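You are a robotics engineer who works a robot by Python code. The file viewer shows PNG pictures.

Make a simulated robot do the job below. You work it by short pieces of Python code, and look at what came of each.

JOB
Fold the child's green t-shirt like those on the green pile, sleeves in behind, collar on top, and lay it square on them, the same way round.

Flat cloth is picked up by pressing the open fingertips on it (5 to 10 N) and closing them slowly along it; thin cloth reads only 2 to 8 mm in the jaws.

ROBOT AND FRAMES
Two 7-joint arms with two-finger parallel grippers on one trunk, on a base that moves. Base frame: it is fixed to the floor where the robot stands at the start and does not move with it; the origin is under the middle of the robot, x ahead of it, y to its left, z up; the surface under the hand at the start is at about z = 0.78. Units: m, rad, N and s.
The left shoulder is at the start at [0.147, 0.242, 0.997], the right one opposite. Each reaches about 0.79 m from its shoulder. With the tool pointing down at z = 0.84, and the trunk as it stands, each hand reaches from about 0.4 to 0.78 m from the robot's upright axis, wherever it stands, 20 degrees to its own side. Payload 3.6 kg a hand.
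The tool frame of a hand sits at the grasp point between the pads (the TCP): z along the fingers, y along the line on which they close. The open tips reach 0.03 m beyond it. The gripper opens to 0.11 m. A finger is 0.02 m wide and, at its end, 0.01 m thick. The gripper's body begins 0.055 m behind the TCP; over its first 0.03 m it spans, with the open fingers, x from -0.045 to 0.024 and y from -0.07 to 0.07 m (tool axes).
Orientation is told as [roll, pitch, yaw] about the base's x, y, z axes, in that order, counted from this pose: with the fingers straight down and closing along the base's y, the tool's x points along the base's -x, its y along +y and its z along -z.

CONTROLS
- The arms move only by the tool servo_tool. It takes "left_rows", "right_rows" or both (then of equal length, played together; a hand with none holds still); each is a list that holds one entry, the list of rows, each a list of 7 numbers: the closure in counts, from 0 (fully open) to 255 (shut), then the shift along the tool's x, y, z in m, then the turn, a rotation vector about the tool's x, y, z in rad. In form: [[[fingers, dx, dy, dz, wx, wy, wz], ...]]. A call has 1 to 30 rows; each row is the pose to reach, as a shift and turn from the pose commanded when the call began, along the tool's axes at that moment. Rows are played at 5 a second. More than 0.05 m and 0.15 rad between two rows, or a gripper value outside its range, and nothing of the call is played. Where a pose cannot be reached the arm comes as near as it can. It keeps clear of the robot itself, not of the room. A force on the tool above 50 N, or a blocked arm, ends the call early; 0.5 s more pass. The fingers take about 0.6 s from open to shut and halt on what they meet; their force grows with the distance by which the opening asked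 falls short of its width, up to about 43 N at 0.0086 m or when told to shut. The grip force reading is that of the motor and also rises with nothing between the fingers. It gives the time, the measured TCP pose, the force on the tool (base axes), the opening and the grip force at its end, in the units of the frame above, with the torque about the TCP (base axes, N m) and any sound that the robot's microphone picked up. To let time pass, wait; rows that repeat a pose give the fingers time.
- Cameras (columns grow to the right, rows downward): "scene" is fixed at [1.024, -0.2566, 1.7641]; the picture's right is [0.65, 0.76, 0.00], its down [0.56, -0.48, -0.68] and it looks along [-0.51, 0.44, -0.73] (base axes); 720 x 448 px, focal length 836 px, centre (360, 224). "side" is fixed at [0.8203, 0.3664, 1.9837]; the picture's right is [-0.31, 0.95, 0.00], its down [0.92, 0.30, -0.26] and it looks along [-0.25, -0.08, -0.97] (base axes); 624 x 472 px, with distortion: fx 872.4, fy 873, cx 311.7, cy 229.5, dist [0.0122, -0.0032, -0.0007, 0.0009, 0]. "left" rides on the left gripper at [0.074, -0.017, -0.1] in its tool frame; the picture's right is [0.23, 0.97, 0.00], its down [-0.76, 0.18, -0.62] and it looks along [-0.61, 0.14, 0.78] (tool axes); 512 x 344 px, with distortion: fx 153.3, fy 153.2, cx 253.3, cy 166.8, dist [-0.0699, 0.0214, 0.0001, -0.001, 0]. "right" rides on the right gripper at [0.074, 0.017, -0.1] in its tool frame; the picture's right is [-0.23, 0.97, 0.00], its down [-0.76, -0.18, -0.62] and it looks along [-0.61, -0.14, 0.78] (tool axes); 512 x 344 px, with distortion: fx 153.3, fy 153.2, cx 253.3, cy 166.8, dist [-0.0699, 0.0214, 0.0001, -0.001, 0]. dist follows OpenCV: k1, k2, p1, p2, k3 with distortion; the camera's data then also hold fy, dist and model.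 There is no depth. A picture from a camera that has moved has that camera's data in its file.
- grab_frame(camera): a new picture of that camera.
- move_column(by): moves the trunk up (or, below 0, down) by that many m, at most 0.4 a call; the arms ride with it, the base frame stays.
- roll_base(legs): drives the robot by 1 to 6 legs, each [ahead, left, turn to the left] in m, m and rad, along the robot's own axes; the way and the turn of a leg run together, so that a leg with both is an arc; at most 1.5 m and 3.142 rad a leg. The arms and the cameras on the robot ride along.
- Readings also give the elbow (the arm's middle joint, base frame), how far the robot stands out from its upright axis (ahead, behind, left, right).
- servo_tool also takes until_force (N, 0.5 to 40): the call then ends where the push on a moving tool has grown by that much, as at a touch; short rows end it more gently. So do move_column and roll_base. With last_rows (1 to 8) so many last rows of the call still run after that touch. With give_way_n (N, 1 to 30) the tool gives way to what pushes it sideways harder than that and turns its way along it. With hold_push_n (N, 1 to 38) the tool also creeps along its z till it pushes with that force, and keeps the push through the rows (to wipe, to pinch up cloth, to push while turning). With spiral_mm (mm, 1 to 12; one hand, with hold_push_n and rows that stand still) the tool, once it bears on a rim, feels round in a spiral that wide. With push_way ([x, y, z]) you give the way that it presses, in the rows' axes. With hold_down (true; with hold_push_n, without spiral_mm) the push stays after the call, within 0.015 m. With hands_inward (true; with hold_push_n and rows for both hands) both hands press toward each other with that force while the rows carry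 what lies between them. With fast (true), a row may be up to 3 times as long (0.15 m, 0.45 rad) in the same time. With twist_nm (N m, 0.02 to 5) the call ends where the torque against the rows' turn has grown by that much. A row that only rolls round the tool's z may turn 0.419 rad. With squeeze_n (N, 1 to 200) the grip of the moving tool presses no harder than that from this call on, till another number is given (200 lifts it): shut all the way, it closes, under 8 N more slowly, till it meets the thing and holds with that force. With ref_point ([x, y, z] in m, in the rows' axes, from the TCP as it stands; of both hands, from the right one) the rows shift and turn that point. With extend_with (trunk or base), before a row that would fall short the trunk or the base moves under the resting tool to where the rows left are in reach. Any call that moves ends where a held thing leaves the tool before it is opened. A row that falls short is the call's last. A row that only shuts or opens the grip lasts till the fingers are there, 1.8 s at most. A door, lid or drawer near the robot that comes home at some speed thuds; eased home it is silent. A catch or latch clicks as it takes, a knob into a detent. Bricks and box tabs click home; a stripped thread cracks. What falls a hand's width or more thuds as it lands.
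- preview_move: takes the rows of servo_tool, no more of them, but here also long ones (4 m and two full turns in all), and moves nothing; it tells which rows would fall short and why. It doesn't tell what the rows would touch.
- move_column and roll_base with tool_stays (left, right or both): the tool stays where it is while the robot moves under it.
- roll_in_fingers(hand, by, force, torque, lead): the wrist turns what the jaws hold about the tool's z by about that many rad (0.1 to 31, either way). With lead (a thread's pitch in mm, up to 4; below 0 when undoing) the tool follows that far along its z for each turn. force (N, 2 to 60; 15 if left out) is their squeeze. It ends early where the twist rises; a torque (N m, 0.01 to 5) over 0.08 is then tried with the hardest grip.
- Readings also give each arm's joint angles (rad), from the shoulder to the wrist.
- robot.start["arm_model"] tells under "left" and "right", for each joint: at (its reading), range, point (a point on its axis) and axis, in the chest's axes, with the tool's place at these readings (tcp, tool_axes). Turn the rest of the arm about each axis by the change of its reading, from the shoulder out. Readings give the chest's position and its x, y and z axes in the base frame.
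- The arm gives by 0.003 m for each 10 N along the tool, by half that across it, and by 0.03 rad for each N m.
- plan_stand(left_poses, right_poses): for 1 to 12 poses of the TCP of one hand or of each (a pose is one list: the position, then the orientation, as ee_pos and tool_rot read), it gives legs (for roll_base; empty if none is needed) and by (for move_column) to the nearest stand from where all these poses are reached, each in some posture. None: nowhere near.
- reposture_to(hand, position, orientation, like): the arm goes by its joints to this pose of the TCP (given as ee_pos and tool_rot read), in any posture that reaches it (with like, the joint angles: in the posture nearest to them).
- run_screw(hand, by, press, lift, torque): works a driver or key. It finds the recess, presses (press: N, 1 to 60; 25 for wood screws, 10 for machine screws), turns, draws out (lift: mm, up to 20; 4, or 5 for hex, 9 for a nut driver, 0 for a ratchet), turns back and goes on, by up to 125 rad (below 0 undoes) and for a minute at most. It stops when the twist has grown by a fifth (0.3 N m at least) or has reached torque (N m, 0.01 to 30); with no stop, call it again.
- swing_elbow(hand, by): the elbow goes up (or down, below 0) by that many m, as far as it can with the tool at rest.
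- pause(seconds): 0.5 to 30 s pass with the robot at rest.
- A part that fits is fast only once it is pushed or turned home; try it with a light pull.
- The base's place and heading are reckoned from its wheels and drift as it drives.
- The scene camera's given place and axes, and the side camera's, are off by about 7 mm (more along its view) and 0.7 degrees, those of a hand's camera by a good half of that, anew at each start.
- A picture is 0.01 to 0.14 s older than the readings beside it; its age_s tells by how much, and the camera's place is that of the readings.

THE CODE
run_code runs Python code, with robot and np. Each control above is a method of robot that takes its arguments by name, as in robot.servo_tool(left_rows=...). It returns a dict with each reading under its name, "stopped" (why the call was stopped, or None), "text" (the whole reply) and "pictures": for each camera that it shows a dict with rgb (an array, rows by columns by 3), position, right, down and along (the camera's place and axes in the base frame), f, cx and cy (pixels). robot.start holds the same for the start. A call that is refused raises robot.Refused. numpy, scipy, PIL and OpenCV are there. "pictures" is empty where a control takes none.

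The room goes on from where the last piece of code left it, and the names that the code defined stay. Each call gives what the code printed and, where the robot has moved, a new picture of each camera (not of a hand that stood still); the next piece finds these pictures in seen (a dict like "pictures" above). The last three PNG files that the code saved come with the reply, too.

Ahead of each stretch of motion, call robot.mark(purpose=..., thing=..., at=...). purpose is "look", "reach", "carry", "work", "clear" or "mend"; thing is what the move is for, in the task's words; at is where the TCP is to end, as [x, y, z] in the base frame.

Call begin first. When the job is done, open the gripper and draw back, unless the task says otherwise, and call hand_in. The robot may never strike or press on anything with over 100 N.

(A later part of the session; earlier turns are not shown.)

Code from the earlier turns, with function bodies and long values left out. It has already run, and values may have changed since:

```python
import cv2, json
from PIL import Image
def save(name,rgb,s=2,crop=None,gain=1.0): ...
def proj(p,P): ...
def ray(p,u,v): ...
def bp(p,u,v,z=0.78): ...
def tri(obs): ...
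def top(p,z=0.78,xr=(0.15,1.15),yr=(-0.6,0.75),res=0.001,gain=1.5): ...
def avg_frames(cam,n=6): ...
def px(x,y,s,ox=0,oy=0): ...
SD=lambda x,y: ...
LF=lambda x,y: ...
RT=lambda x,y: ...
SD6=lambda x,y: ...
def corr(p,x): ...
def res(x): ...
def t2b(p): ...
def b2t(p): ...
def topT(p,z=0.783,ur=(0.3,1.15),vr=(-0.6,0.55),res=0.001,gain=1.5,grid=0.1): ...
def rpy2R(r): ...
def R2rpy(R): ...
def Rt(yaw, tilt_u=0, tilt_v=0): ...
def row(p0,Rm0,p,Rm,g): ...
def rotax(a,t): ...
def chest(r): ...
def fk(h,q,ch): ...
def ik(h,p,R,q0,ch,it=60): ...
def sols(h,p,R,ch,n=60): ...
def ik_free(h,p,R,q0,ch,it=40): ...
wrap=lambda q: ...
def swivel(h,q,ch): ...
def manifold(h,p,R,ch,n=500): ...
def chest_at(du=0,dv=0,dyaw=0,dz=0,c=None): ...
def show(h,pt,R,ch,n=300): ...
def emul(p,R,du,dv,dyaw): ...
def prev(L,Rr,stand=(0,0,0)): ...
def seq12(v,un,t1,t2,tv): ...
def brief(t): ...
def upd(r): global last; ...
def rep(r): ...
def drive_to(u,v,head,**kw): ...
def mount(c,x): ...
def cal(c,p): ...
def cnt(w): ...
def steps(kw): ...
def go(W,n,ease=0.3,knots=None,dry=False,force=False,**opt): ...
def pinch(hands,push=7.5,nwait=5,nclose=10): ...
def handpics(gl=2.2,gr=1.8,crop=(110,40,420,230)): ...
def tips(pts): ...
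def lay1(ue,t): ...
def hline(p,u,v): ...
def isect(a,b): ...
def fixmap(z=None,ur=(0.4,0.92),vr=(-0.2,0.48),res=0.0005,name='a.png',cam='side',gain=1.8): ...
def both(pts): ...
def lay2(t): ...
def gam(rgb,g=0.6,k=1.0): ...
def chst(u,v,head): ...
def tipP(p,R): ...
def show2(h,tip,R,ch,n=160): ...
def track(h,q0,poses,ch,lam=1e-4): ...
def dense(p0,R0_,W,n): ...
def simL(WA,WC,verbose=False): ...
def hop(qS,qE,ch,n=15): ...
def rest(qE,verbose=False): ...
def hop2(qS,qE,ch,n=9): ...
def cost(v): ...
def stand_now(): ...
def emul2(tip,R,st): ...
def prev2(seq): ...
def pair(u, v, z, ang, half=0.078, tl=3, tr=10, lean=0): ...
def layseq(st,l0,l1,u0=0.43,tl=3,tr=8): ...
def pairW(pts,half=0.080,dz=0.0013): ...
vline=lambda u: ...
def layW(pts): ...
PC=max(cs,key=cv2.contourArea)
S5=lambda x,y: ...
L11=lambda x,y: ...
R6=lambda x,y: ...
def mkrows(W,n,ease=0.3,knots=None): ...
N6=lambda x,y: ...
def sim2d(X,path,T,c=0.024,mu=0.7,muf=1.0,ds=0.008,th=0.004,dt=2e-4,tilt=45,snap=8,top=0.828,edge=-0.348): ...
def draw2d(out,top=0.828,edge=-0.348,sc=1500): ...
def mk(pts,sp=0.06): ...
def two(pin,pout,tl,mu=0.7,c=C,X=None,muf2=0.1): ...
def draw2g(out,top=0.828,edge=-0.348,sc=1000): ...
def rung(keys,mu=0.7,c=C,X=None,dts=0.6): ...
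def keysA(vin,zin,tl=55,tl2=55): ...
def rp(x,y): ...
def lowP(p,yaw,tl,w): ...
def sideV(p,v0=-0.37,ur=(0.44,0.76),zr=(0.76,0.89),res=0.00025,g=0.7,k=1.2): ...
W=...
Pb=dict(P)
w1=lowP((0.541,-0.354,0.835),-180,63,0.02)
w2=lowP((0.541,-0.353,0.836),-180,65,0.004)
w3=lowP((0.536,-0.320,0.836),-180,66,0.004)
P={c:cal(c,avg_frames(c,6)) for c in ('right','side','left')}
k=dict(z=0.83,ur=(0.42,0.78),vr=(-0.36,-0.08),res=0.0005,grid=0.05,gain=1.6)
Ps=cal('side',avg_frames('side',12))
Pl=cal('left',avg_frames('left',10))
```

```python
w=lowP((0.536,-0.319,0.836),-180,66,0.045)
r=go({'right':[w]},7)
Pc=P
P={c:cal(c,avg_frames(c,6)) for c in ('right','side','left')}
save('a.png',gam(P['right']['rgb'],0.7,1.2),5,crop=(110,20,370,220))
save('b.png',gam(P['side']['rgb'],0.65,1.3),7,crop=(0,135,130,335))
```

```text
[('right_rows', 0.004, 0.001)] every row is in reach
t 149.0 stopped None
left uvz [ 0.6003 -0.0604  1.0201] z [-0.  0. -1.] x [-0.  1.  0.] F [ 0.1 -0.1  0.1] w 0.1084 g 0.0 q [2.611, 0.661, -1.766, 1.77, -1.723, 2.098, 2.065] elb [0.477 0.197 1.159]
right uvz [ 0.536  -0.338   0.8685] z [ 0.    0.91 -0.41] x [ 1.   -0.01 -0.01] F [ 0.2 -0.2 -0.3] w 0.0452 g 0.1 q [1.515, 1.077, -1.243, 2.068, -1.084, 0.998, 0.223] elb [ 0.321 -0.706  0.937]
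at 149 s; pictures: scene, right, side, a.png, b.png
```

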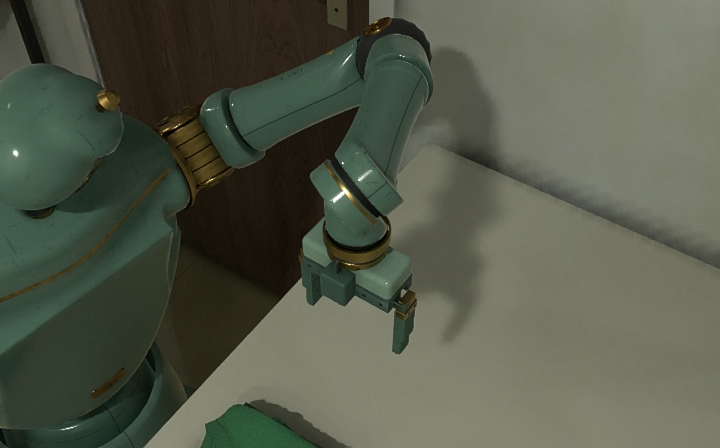

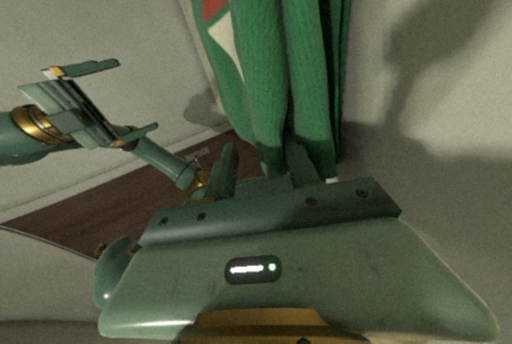

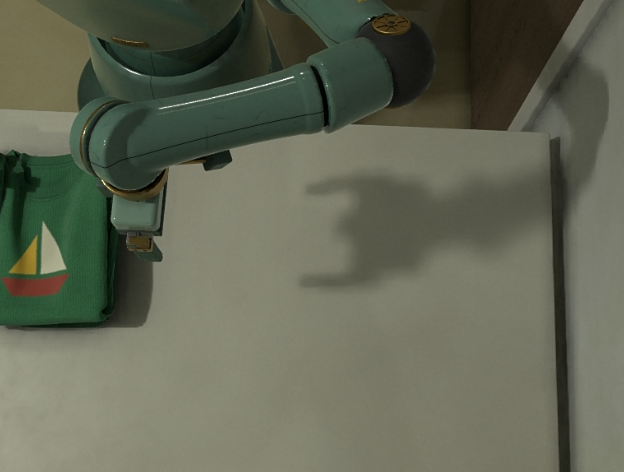

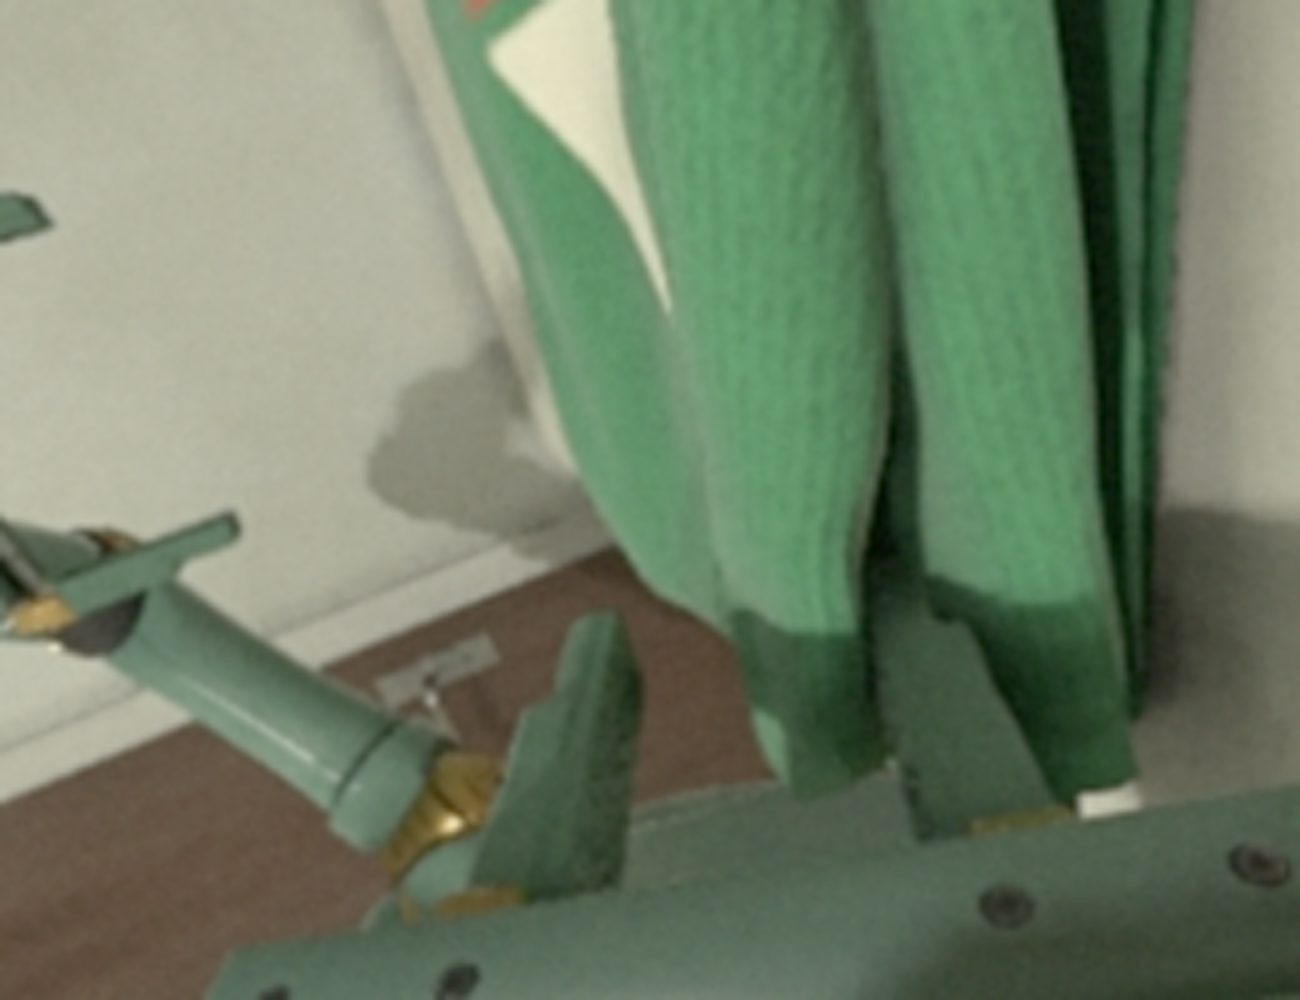

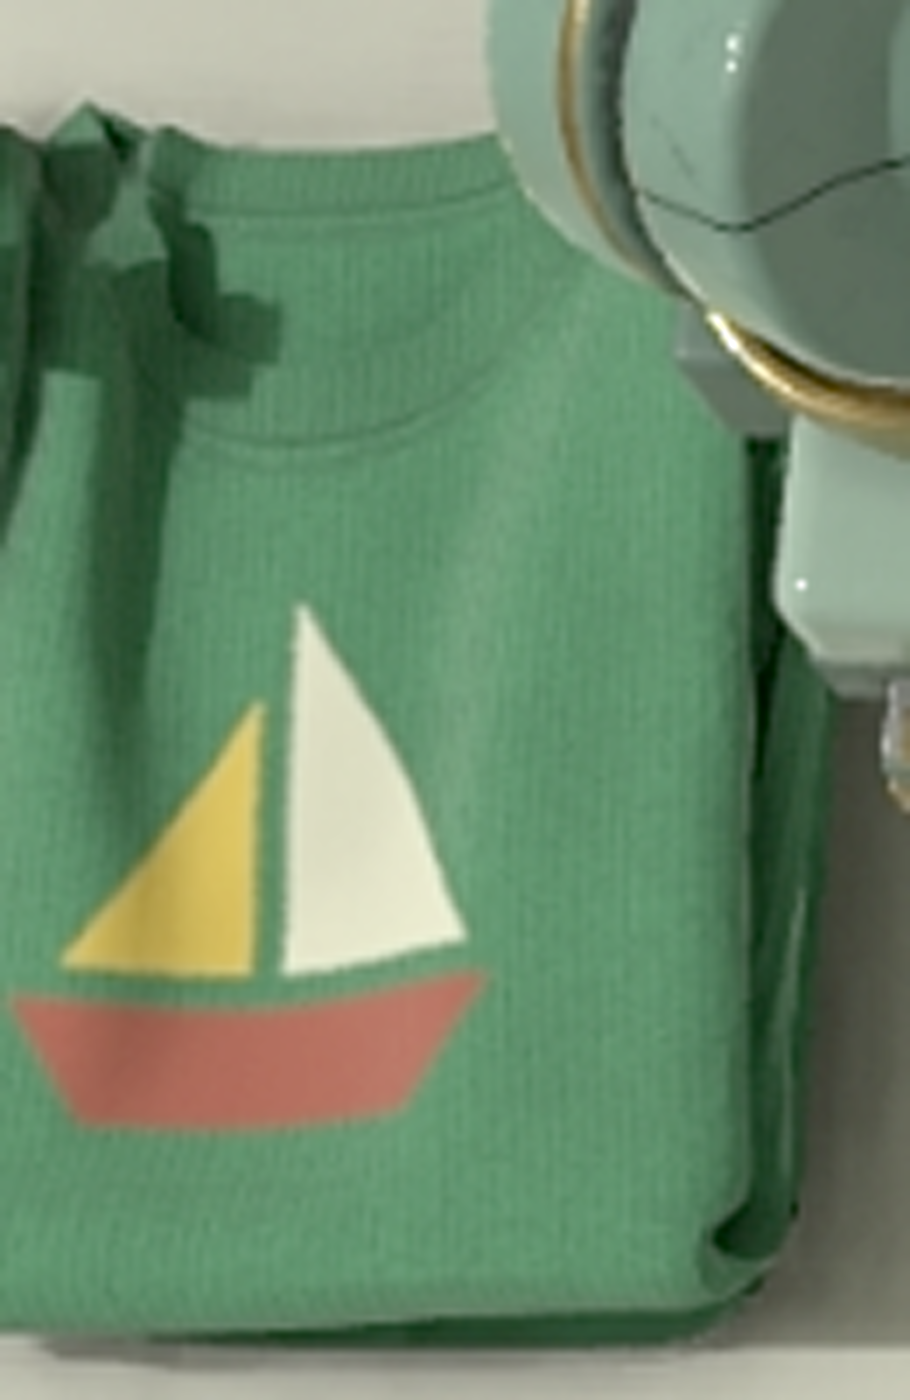

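```python
W=[lowP((0.512,-0.328,0.838),-180,66,0.047),lowP((0.488,-0.342,0.841),-180,66,0.05),lowP((0.482,-0.385,0.858),-180,62,0.07)]
robot.mark(purpose="clear",thing="green t-shirt",at=list(map(float,t2b(W[-1][0]))))
r=go({'right':W},9)
Pd=P
P={c:cal(c,avg_frames(c,6)) for c in ('right','side','left')}
save('a.png',gam(P['right']['rgb'],0.7,1.2),5,crop=(110,0,370,200))
save('b.png',gam(P['side']['rgb'],0.65,1.3),5,crop=(0,135,130,335))
Image.fromarray(np.vstack([sideV(P['right'],-0.34),sideV(P['right'],-0.365)])).save('c.png')
```

```text
[('right_rows', 0.016, 0.022)] every row is in reach
t 151.4 stopped None
left uvz [ 0.6003 -0.0604  1.0201] z [-0.  0. -1.] x [-0.  1.  0.] F [0.  0.  0.1] w 0.1084 g 0.0 q [2.611, 0.661, -1.766, 1.77, -1.723, 2.098, 2.065] elb [0.477 0.197 1.159]
right uvz [ 0.4817 -0.3954  0.9031] z [ 0.    0.88 -0.47] x [ 1. -0.  0.] F [-0.7 -0.1  0. ] w 0.0682 g 0.2 q [1.532, 1.346, -1.147, 2.22, -1.031, 1.154, 0.161] elb [ 0.248 -0.734  0.972]
at 151 s; pictures: scene, right, side, a.png, b.png, c.png
```

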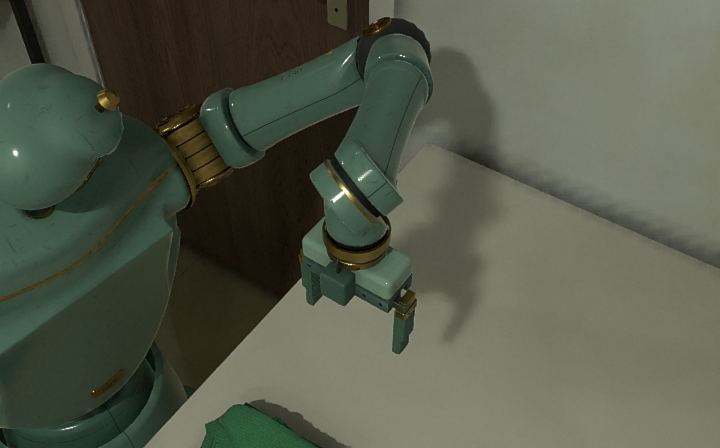

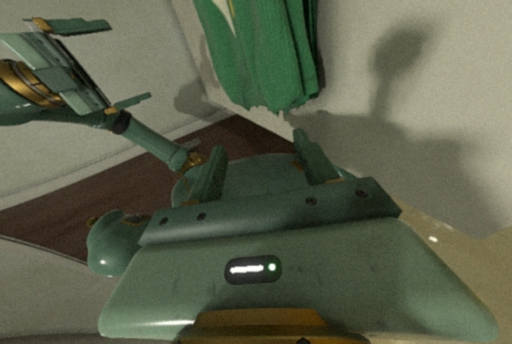

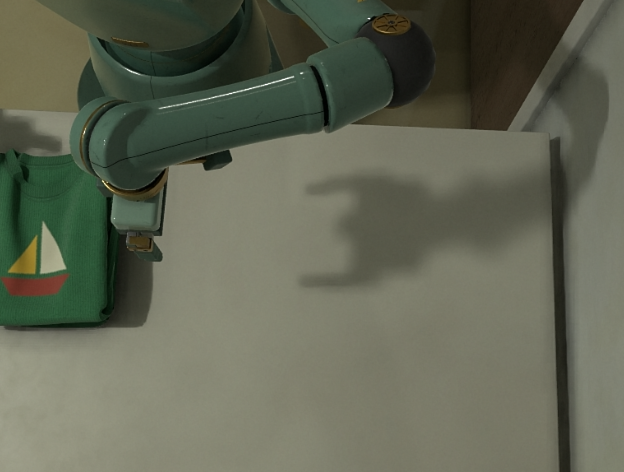

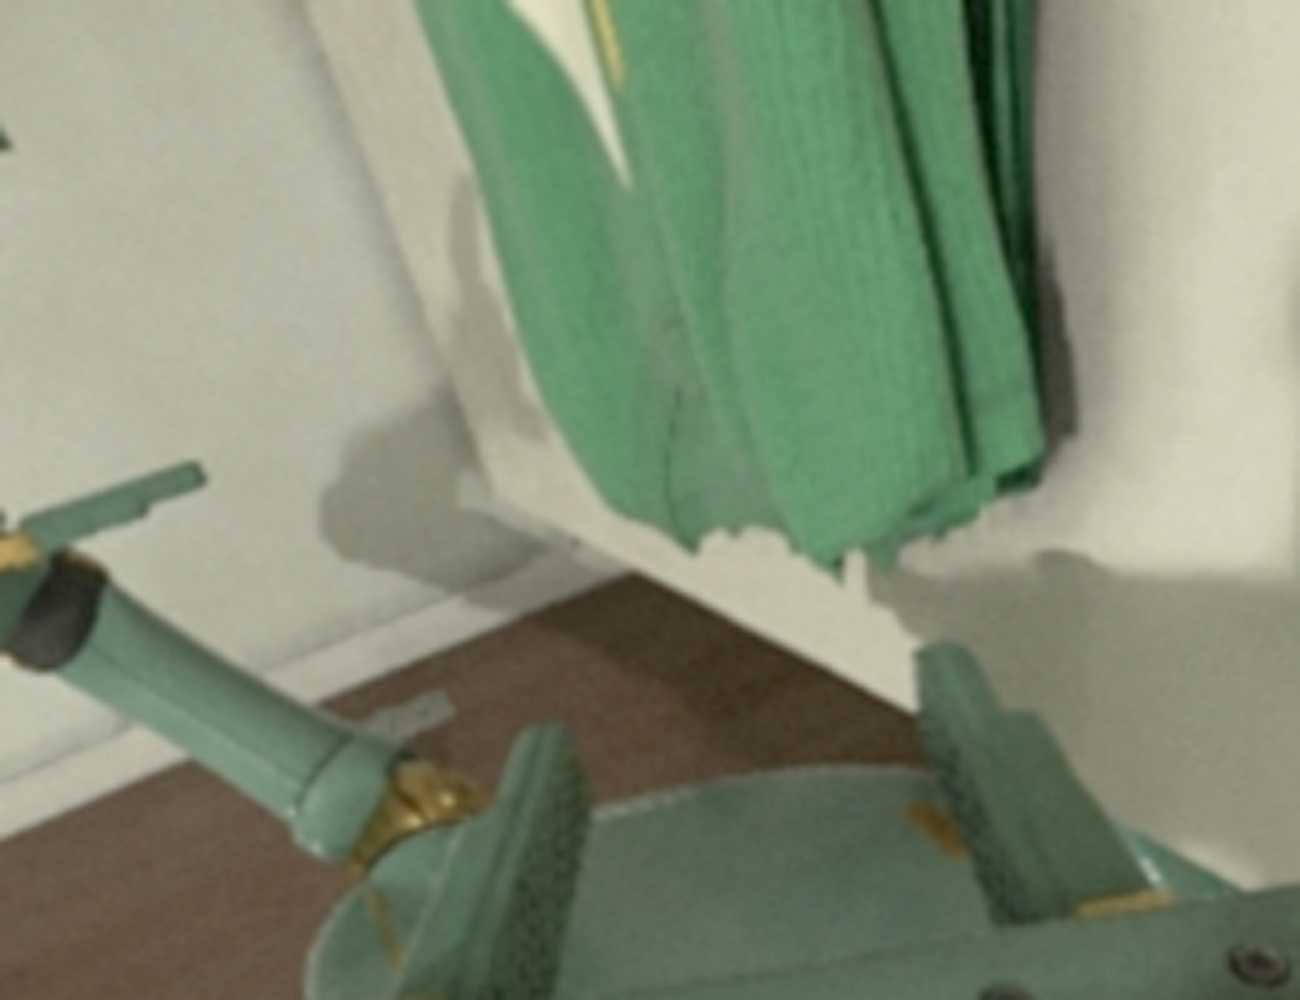

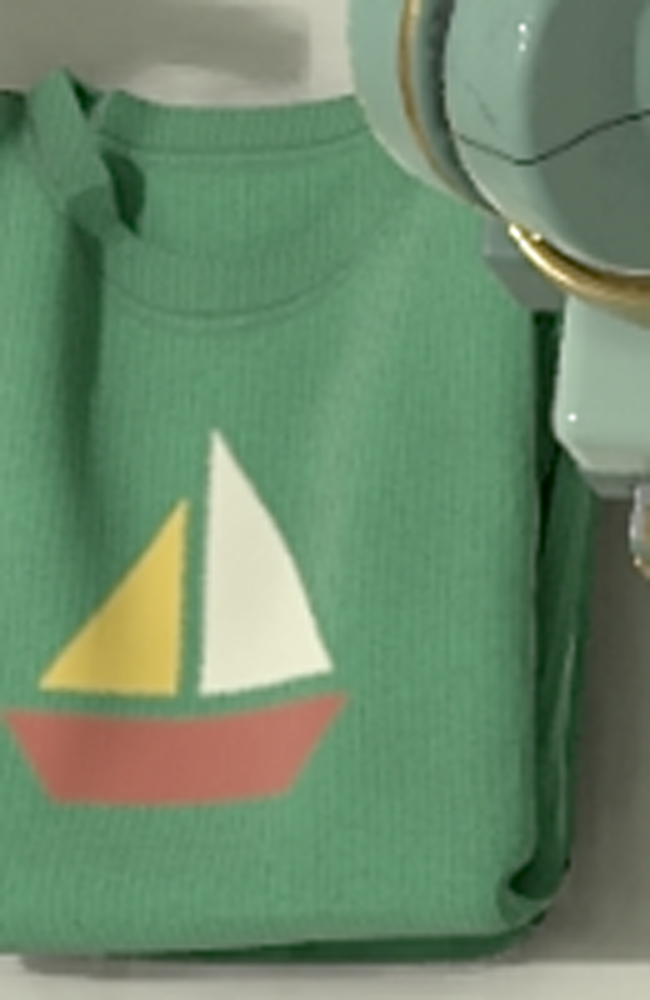

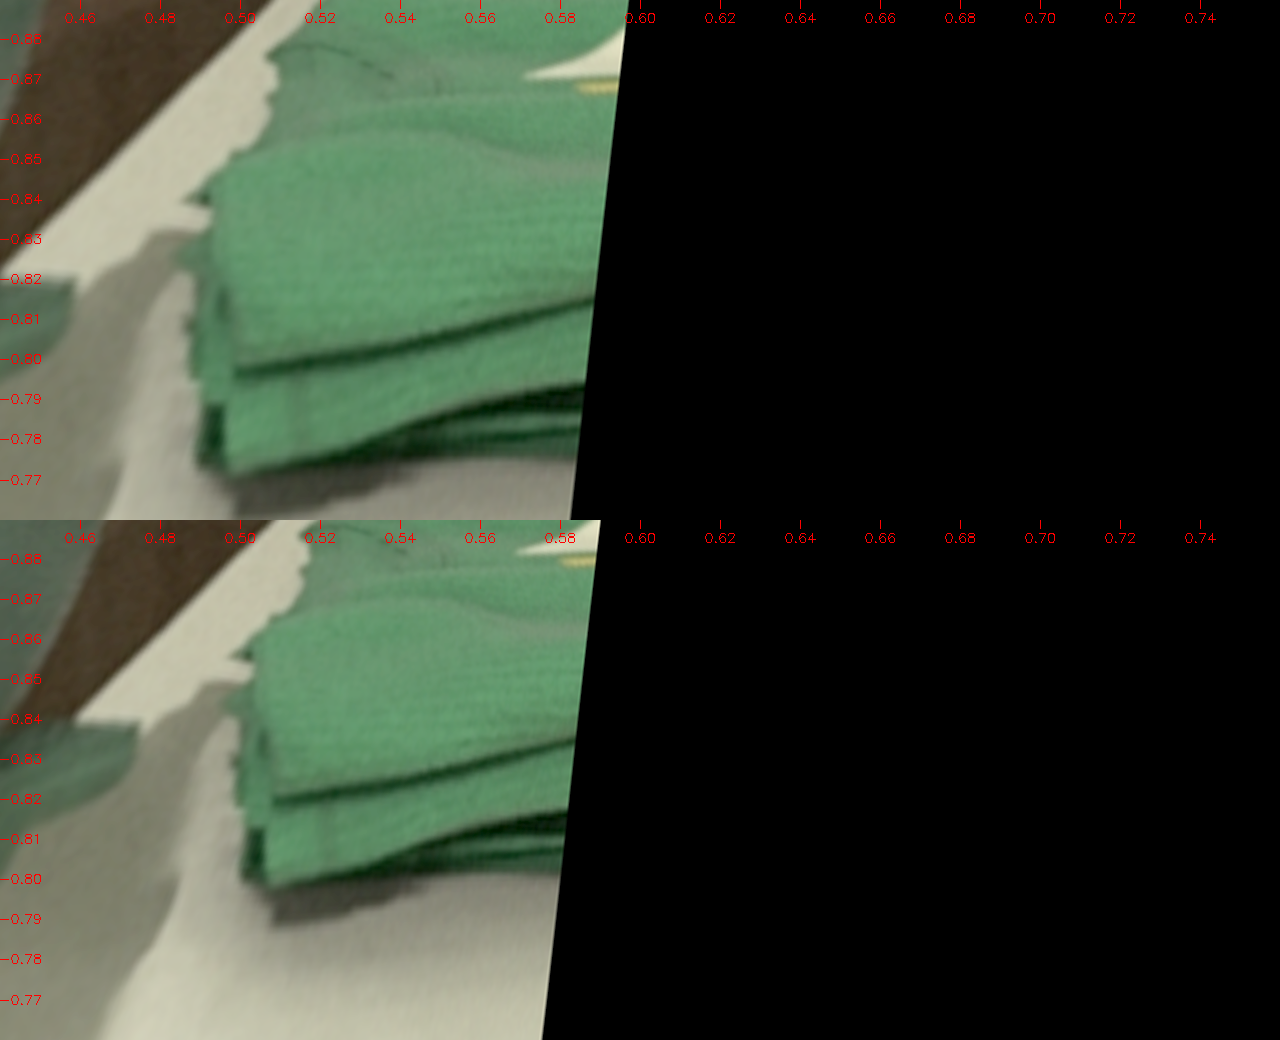

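```python
W={'right':[((0.53,-0.45,0.96),Rt(-180,0,45),40),((0.63,-0.48,1.02),Rt(-180,0,22),0)],
   'left':[((0.595,-0.025,1.025),Rt(-90),0),((0.59,0.01,1.03),Rt(-90),0)]}
robot.mark(purpose="clear",thing="green t-shirt",at=list(map(float,t2b(np.array(W['right'][-1][0])))))
r=go(W,11)
Pe=P
P={c:cal(c,avg_frames(c,8)) for c in ('right','side','left','scene')}
k=dict(z=0.825,ur=(0.42,0.78),vr=(-0.42,-0.1),res=0.0005,grid=0.05,gain=1.5)
ims=[topT(P[c],**k) for c in('side','right')]
for im in ims: cv2.polylines(im,[np.array(PC).reshape(-1,1,2).astype(np.int32)],True,(255,0,255),1)
Image.fromarray(np.hstack(ims)).save('a.png')
save('b.png',gam(P['right']['rgb'],0.75,1.2),3)
save('c.png',gam(P['left']['rgb'],0.65,1.2),8,crop=(170,120,320,215))
```

```text
[('right_rows', 0.026, 0.083), ('left_rows', 0.01, 0.001)] every row is in reach
t 154.0 stopped None
left uvz [0.5898 0.01   1.0303] z [-0.  0. -1.] x [-0.  1.  0.] F [ 0.2 -0.2  0. ] w 0.1084 g 0.1 q [2.709, 0.853, -1.834, 1.847, -1.772, 2.196, 1.895] elb [0.44  0.248 1.151]
right uvz [ 0.6297 -0.4795  1.0196] z [-0.    0.37 -0.93] x [ 1. -0. -0.] F [-0.5  0.2  0.1] w 0.11 g 0.0 q [2.262, 0.81, -1.433, 1.403, -1.838, 2.203, -0.148] elb [ 0.388 -0.657  1.078]
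at 154 s; pictures: scene, right, left, side, a.png, b.png, c.png
```

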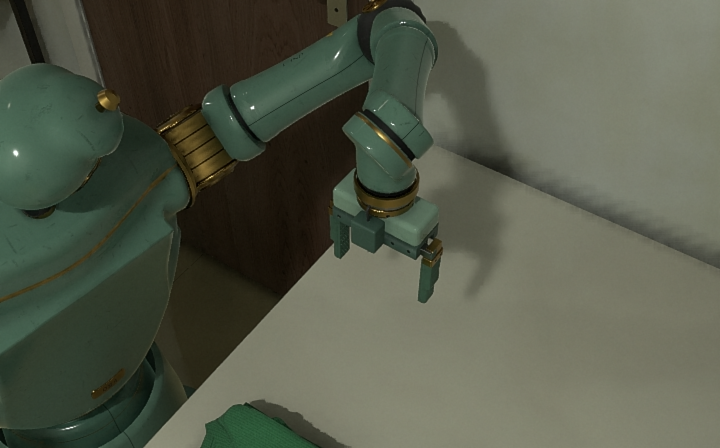

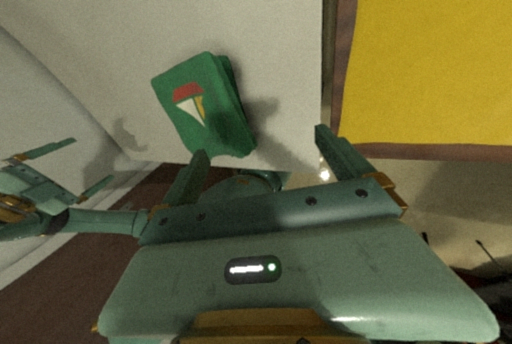

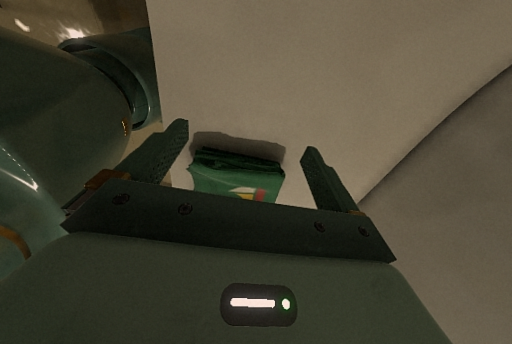

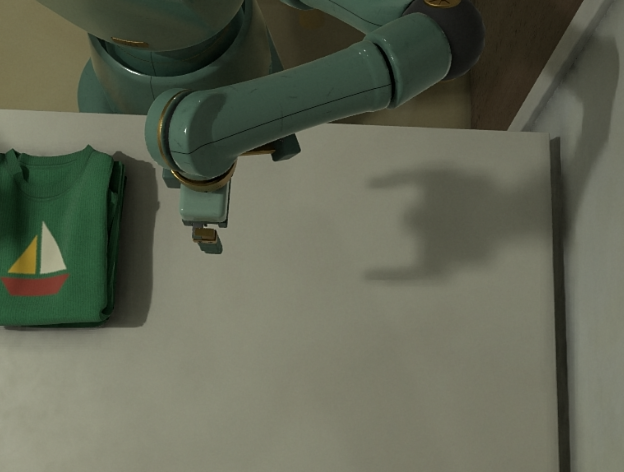

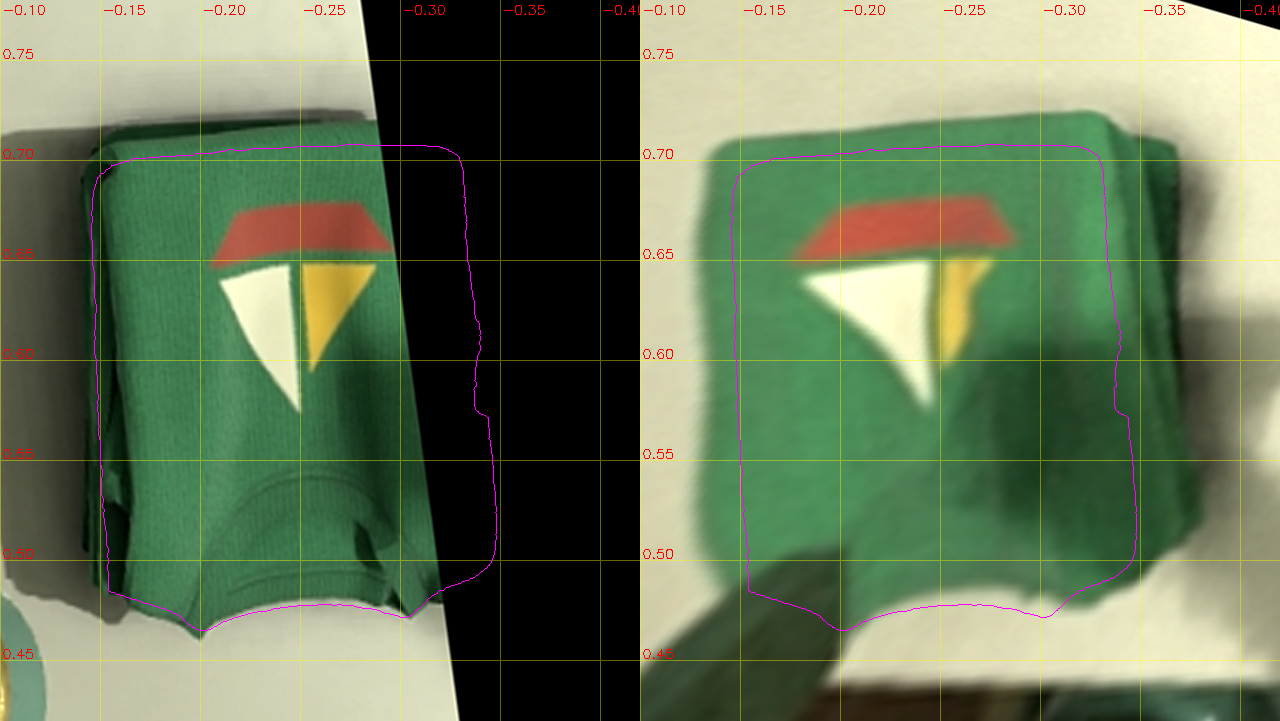

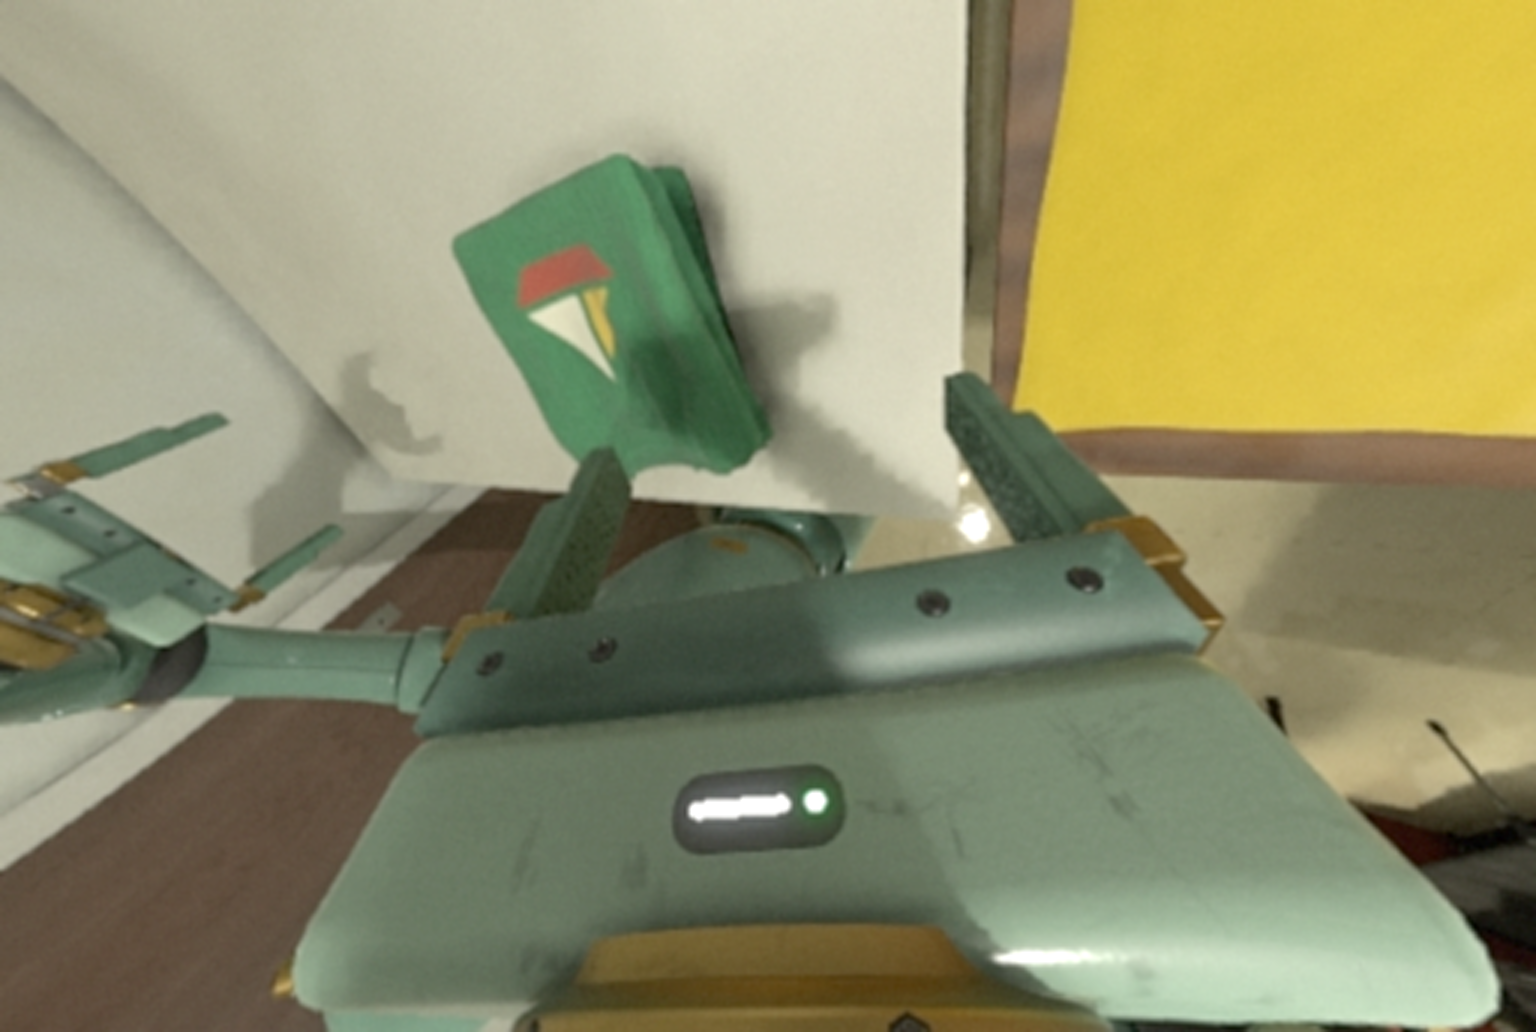

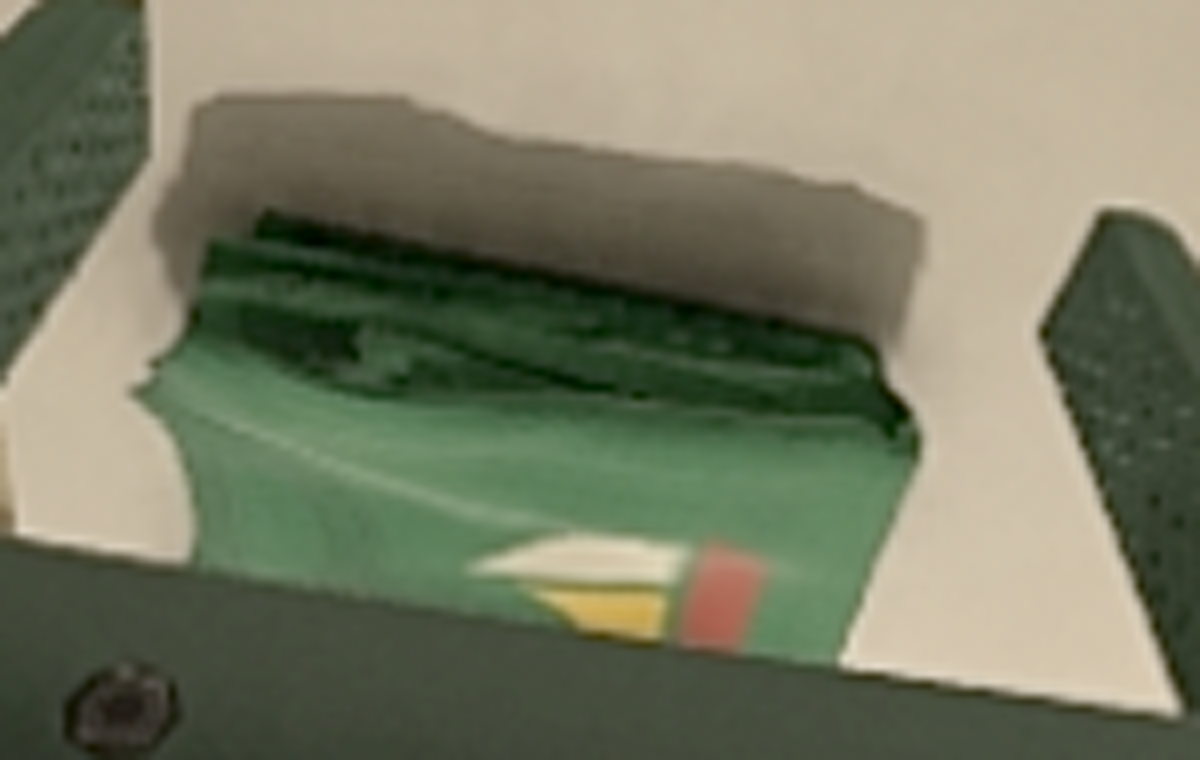

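Request:
hand_in()

```text
Handed in.
```

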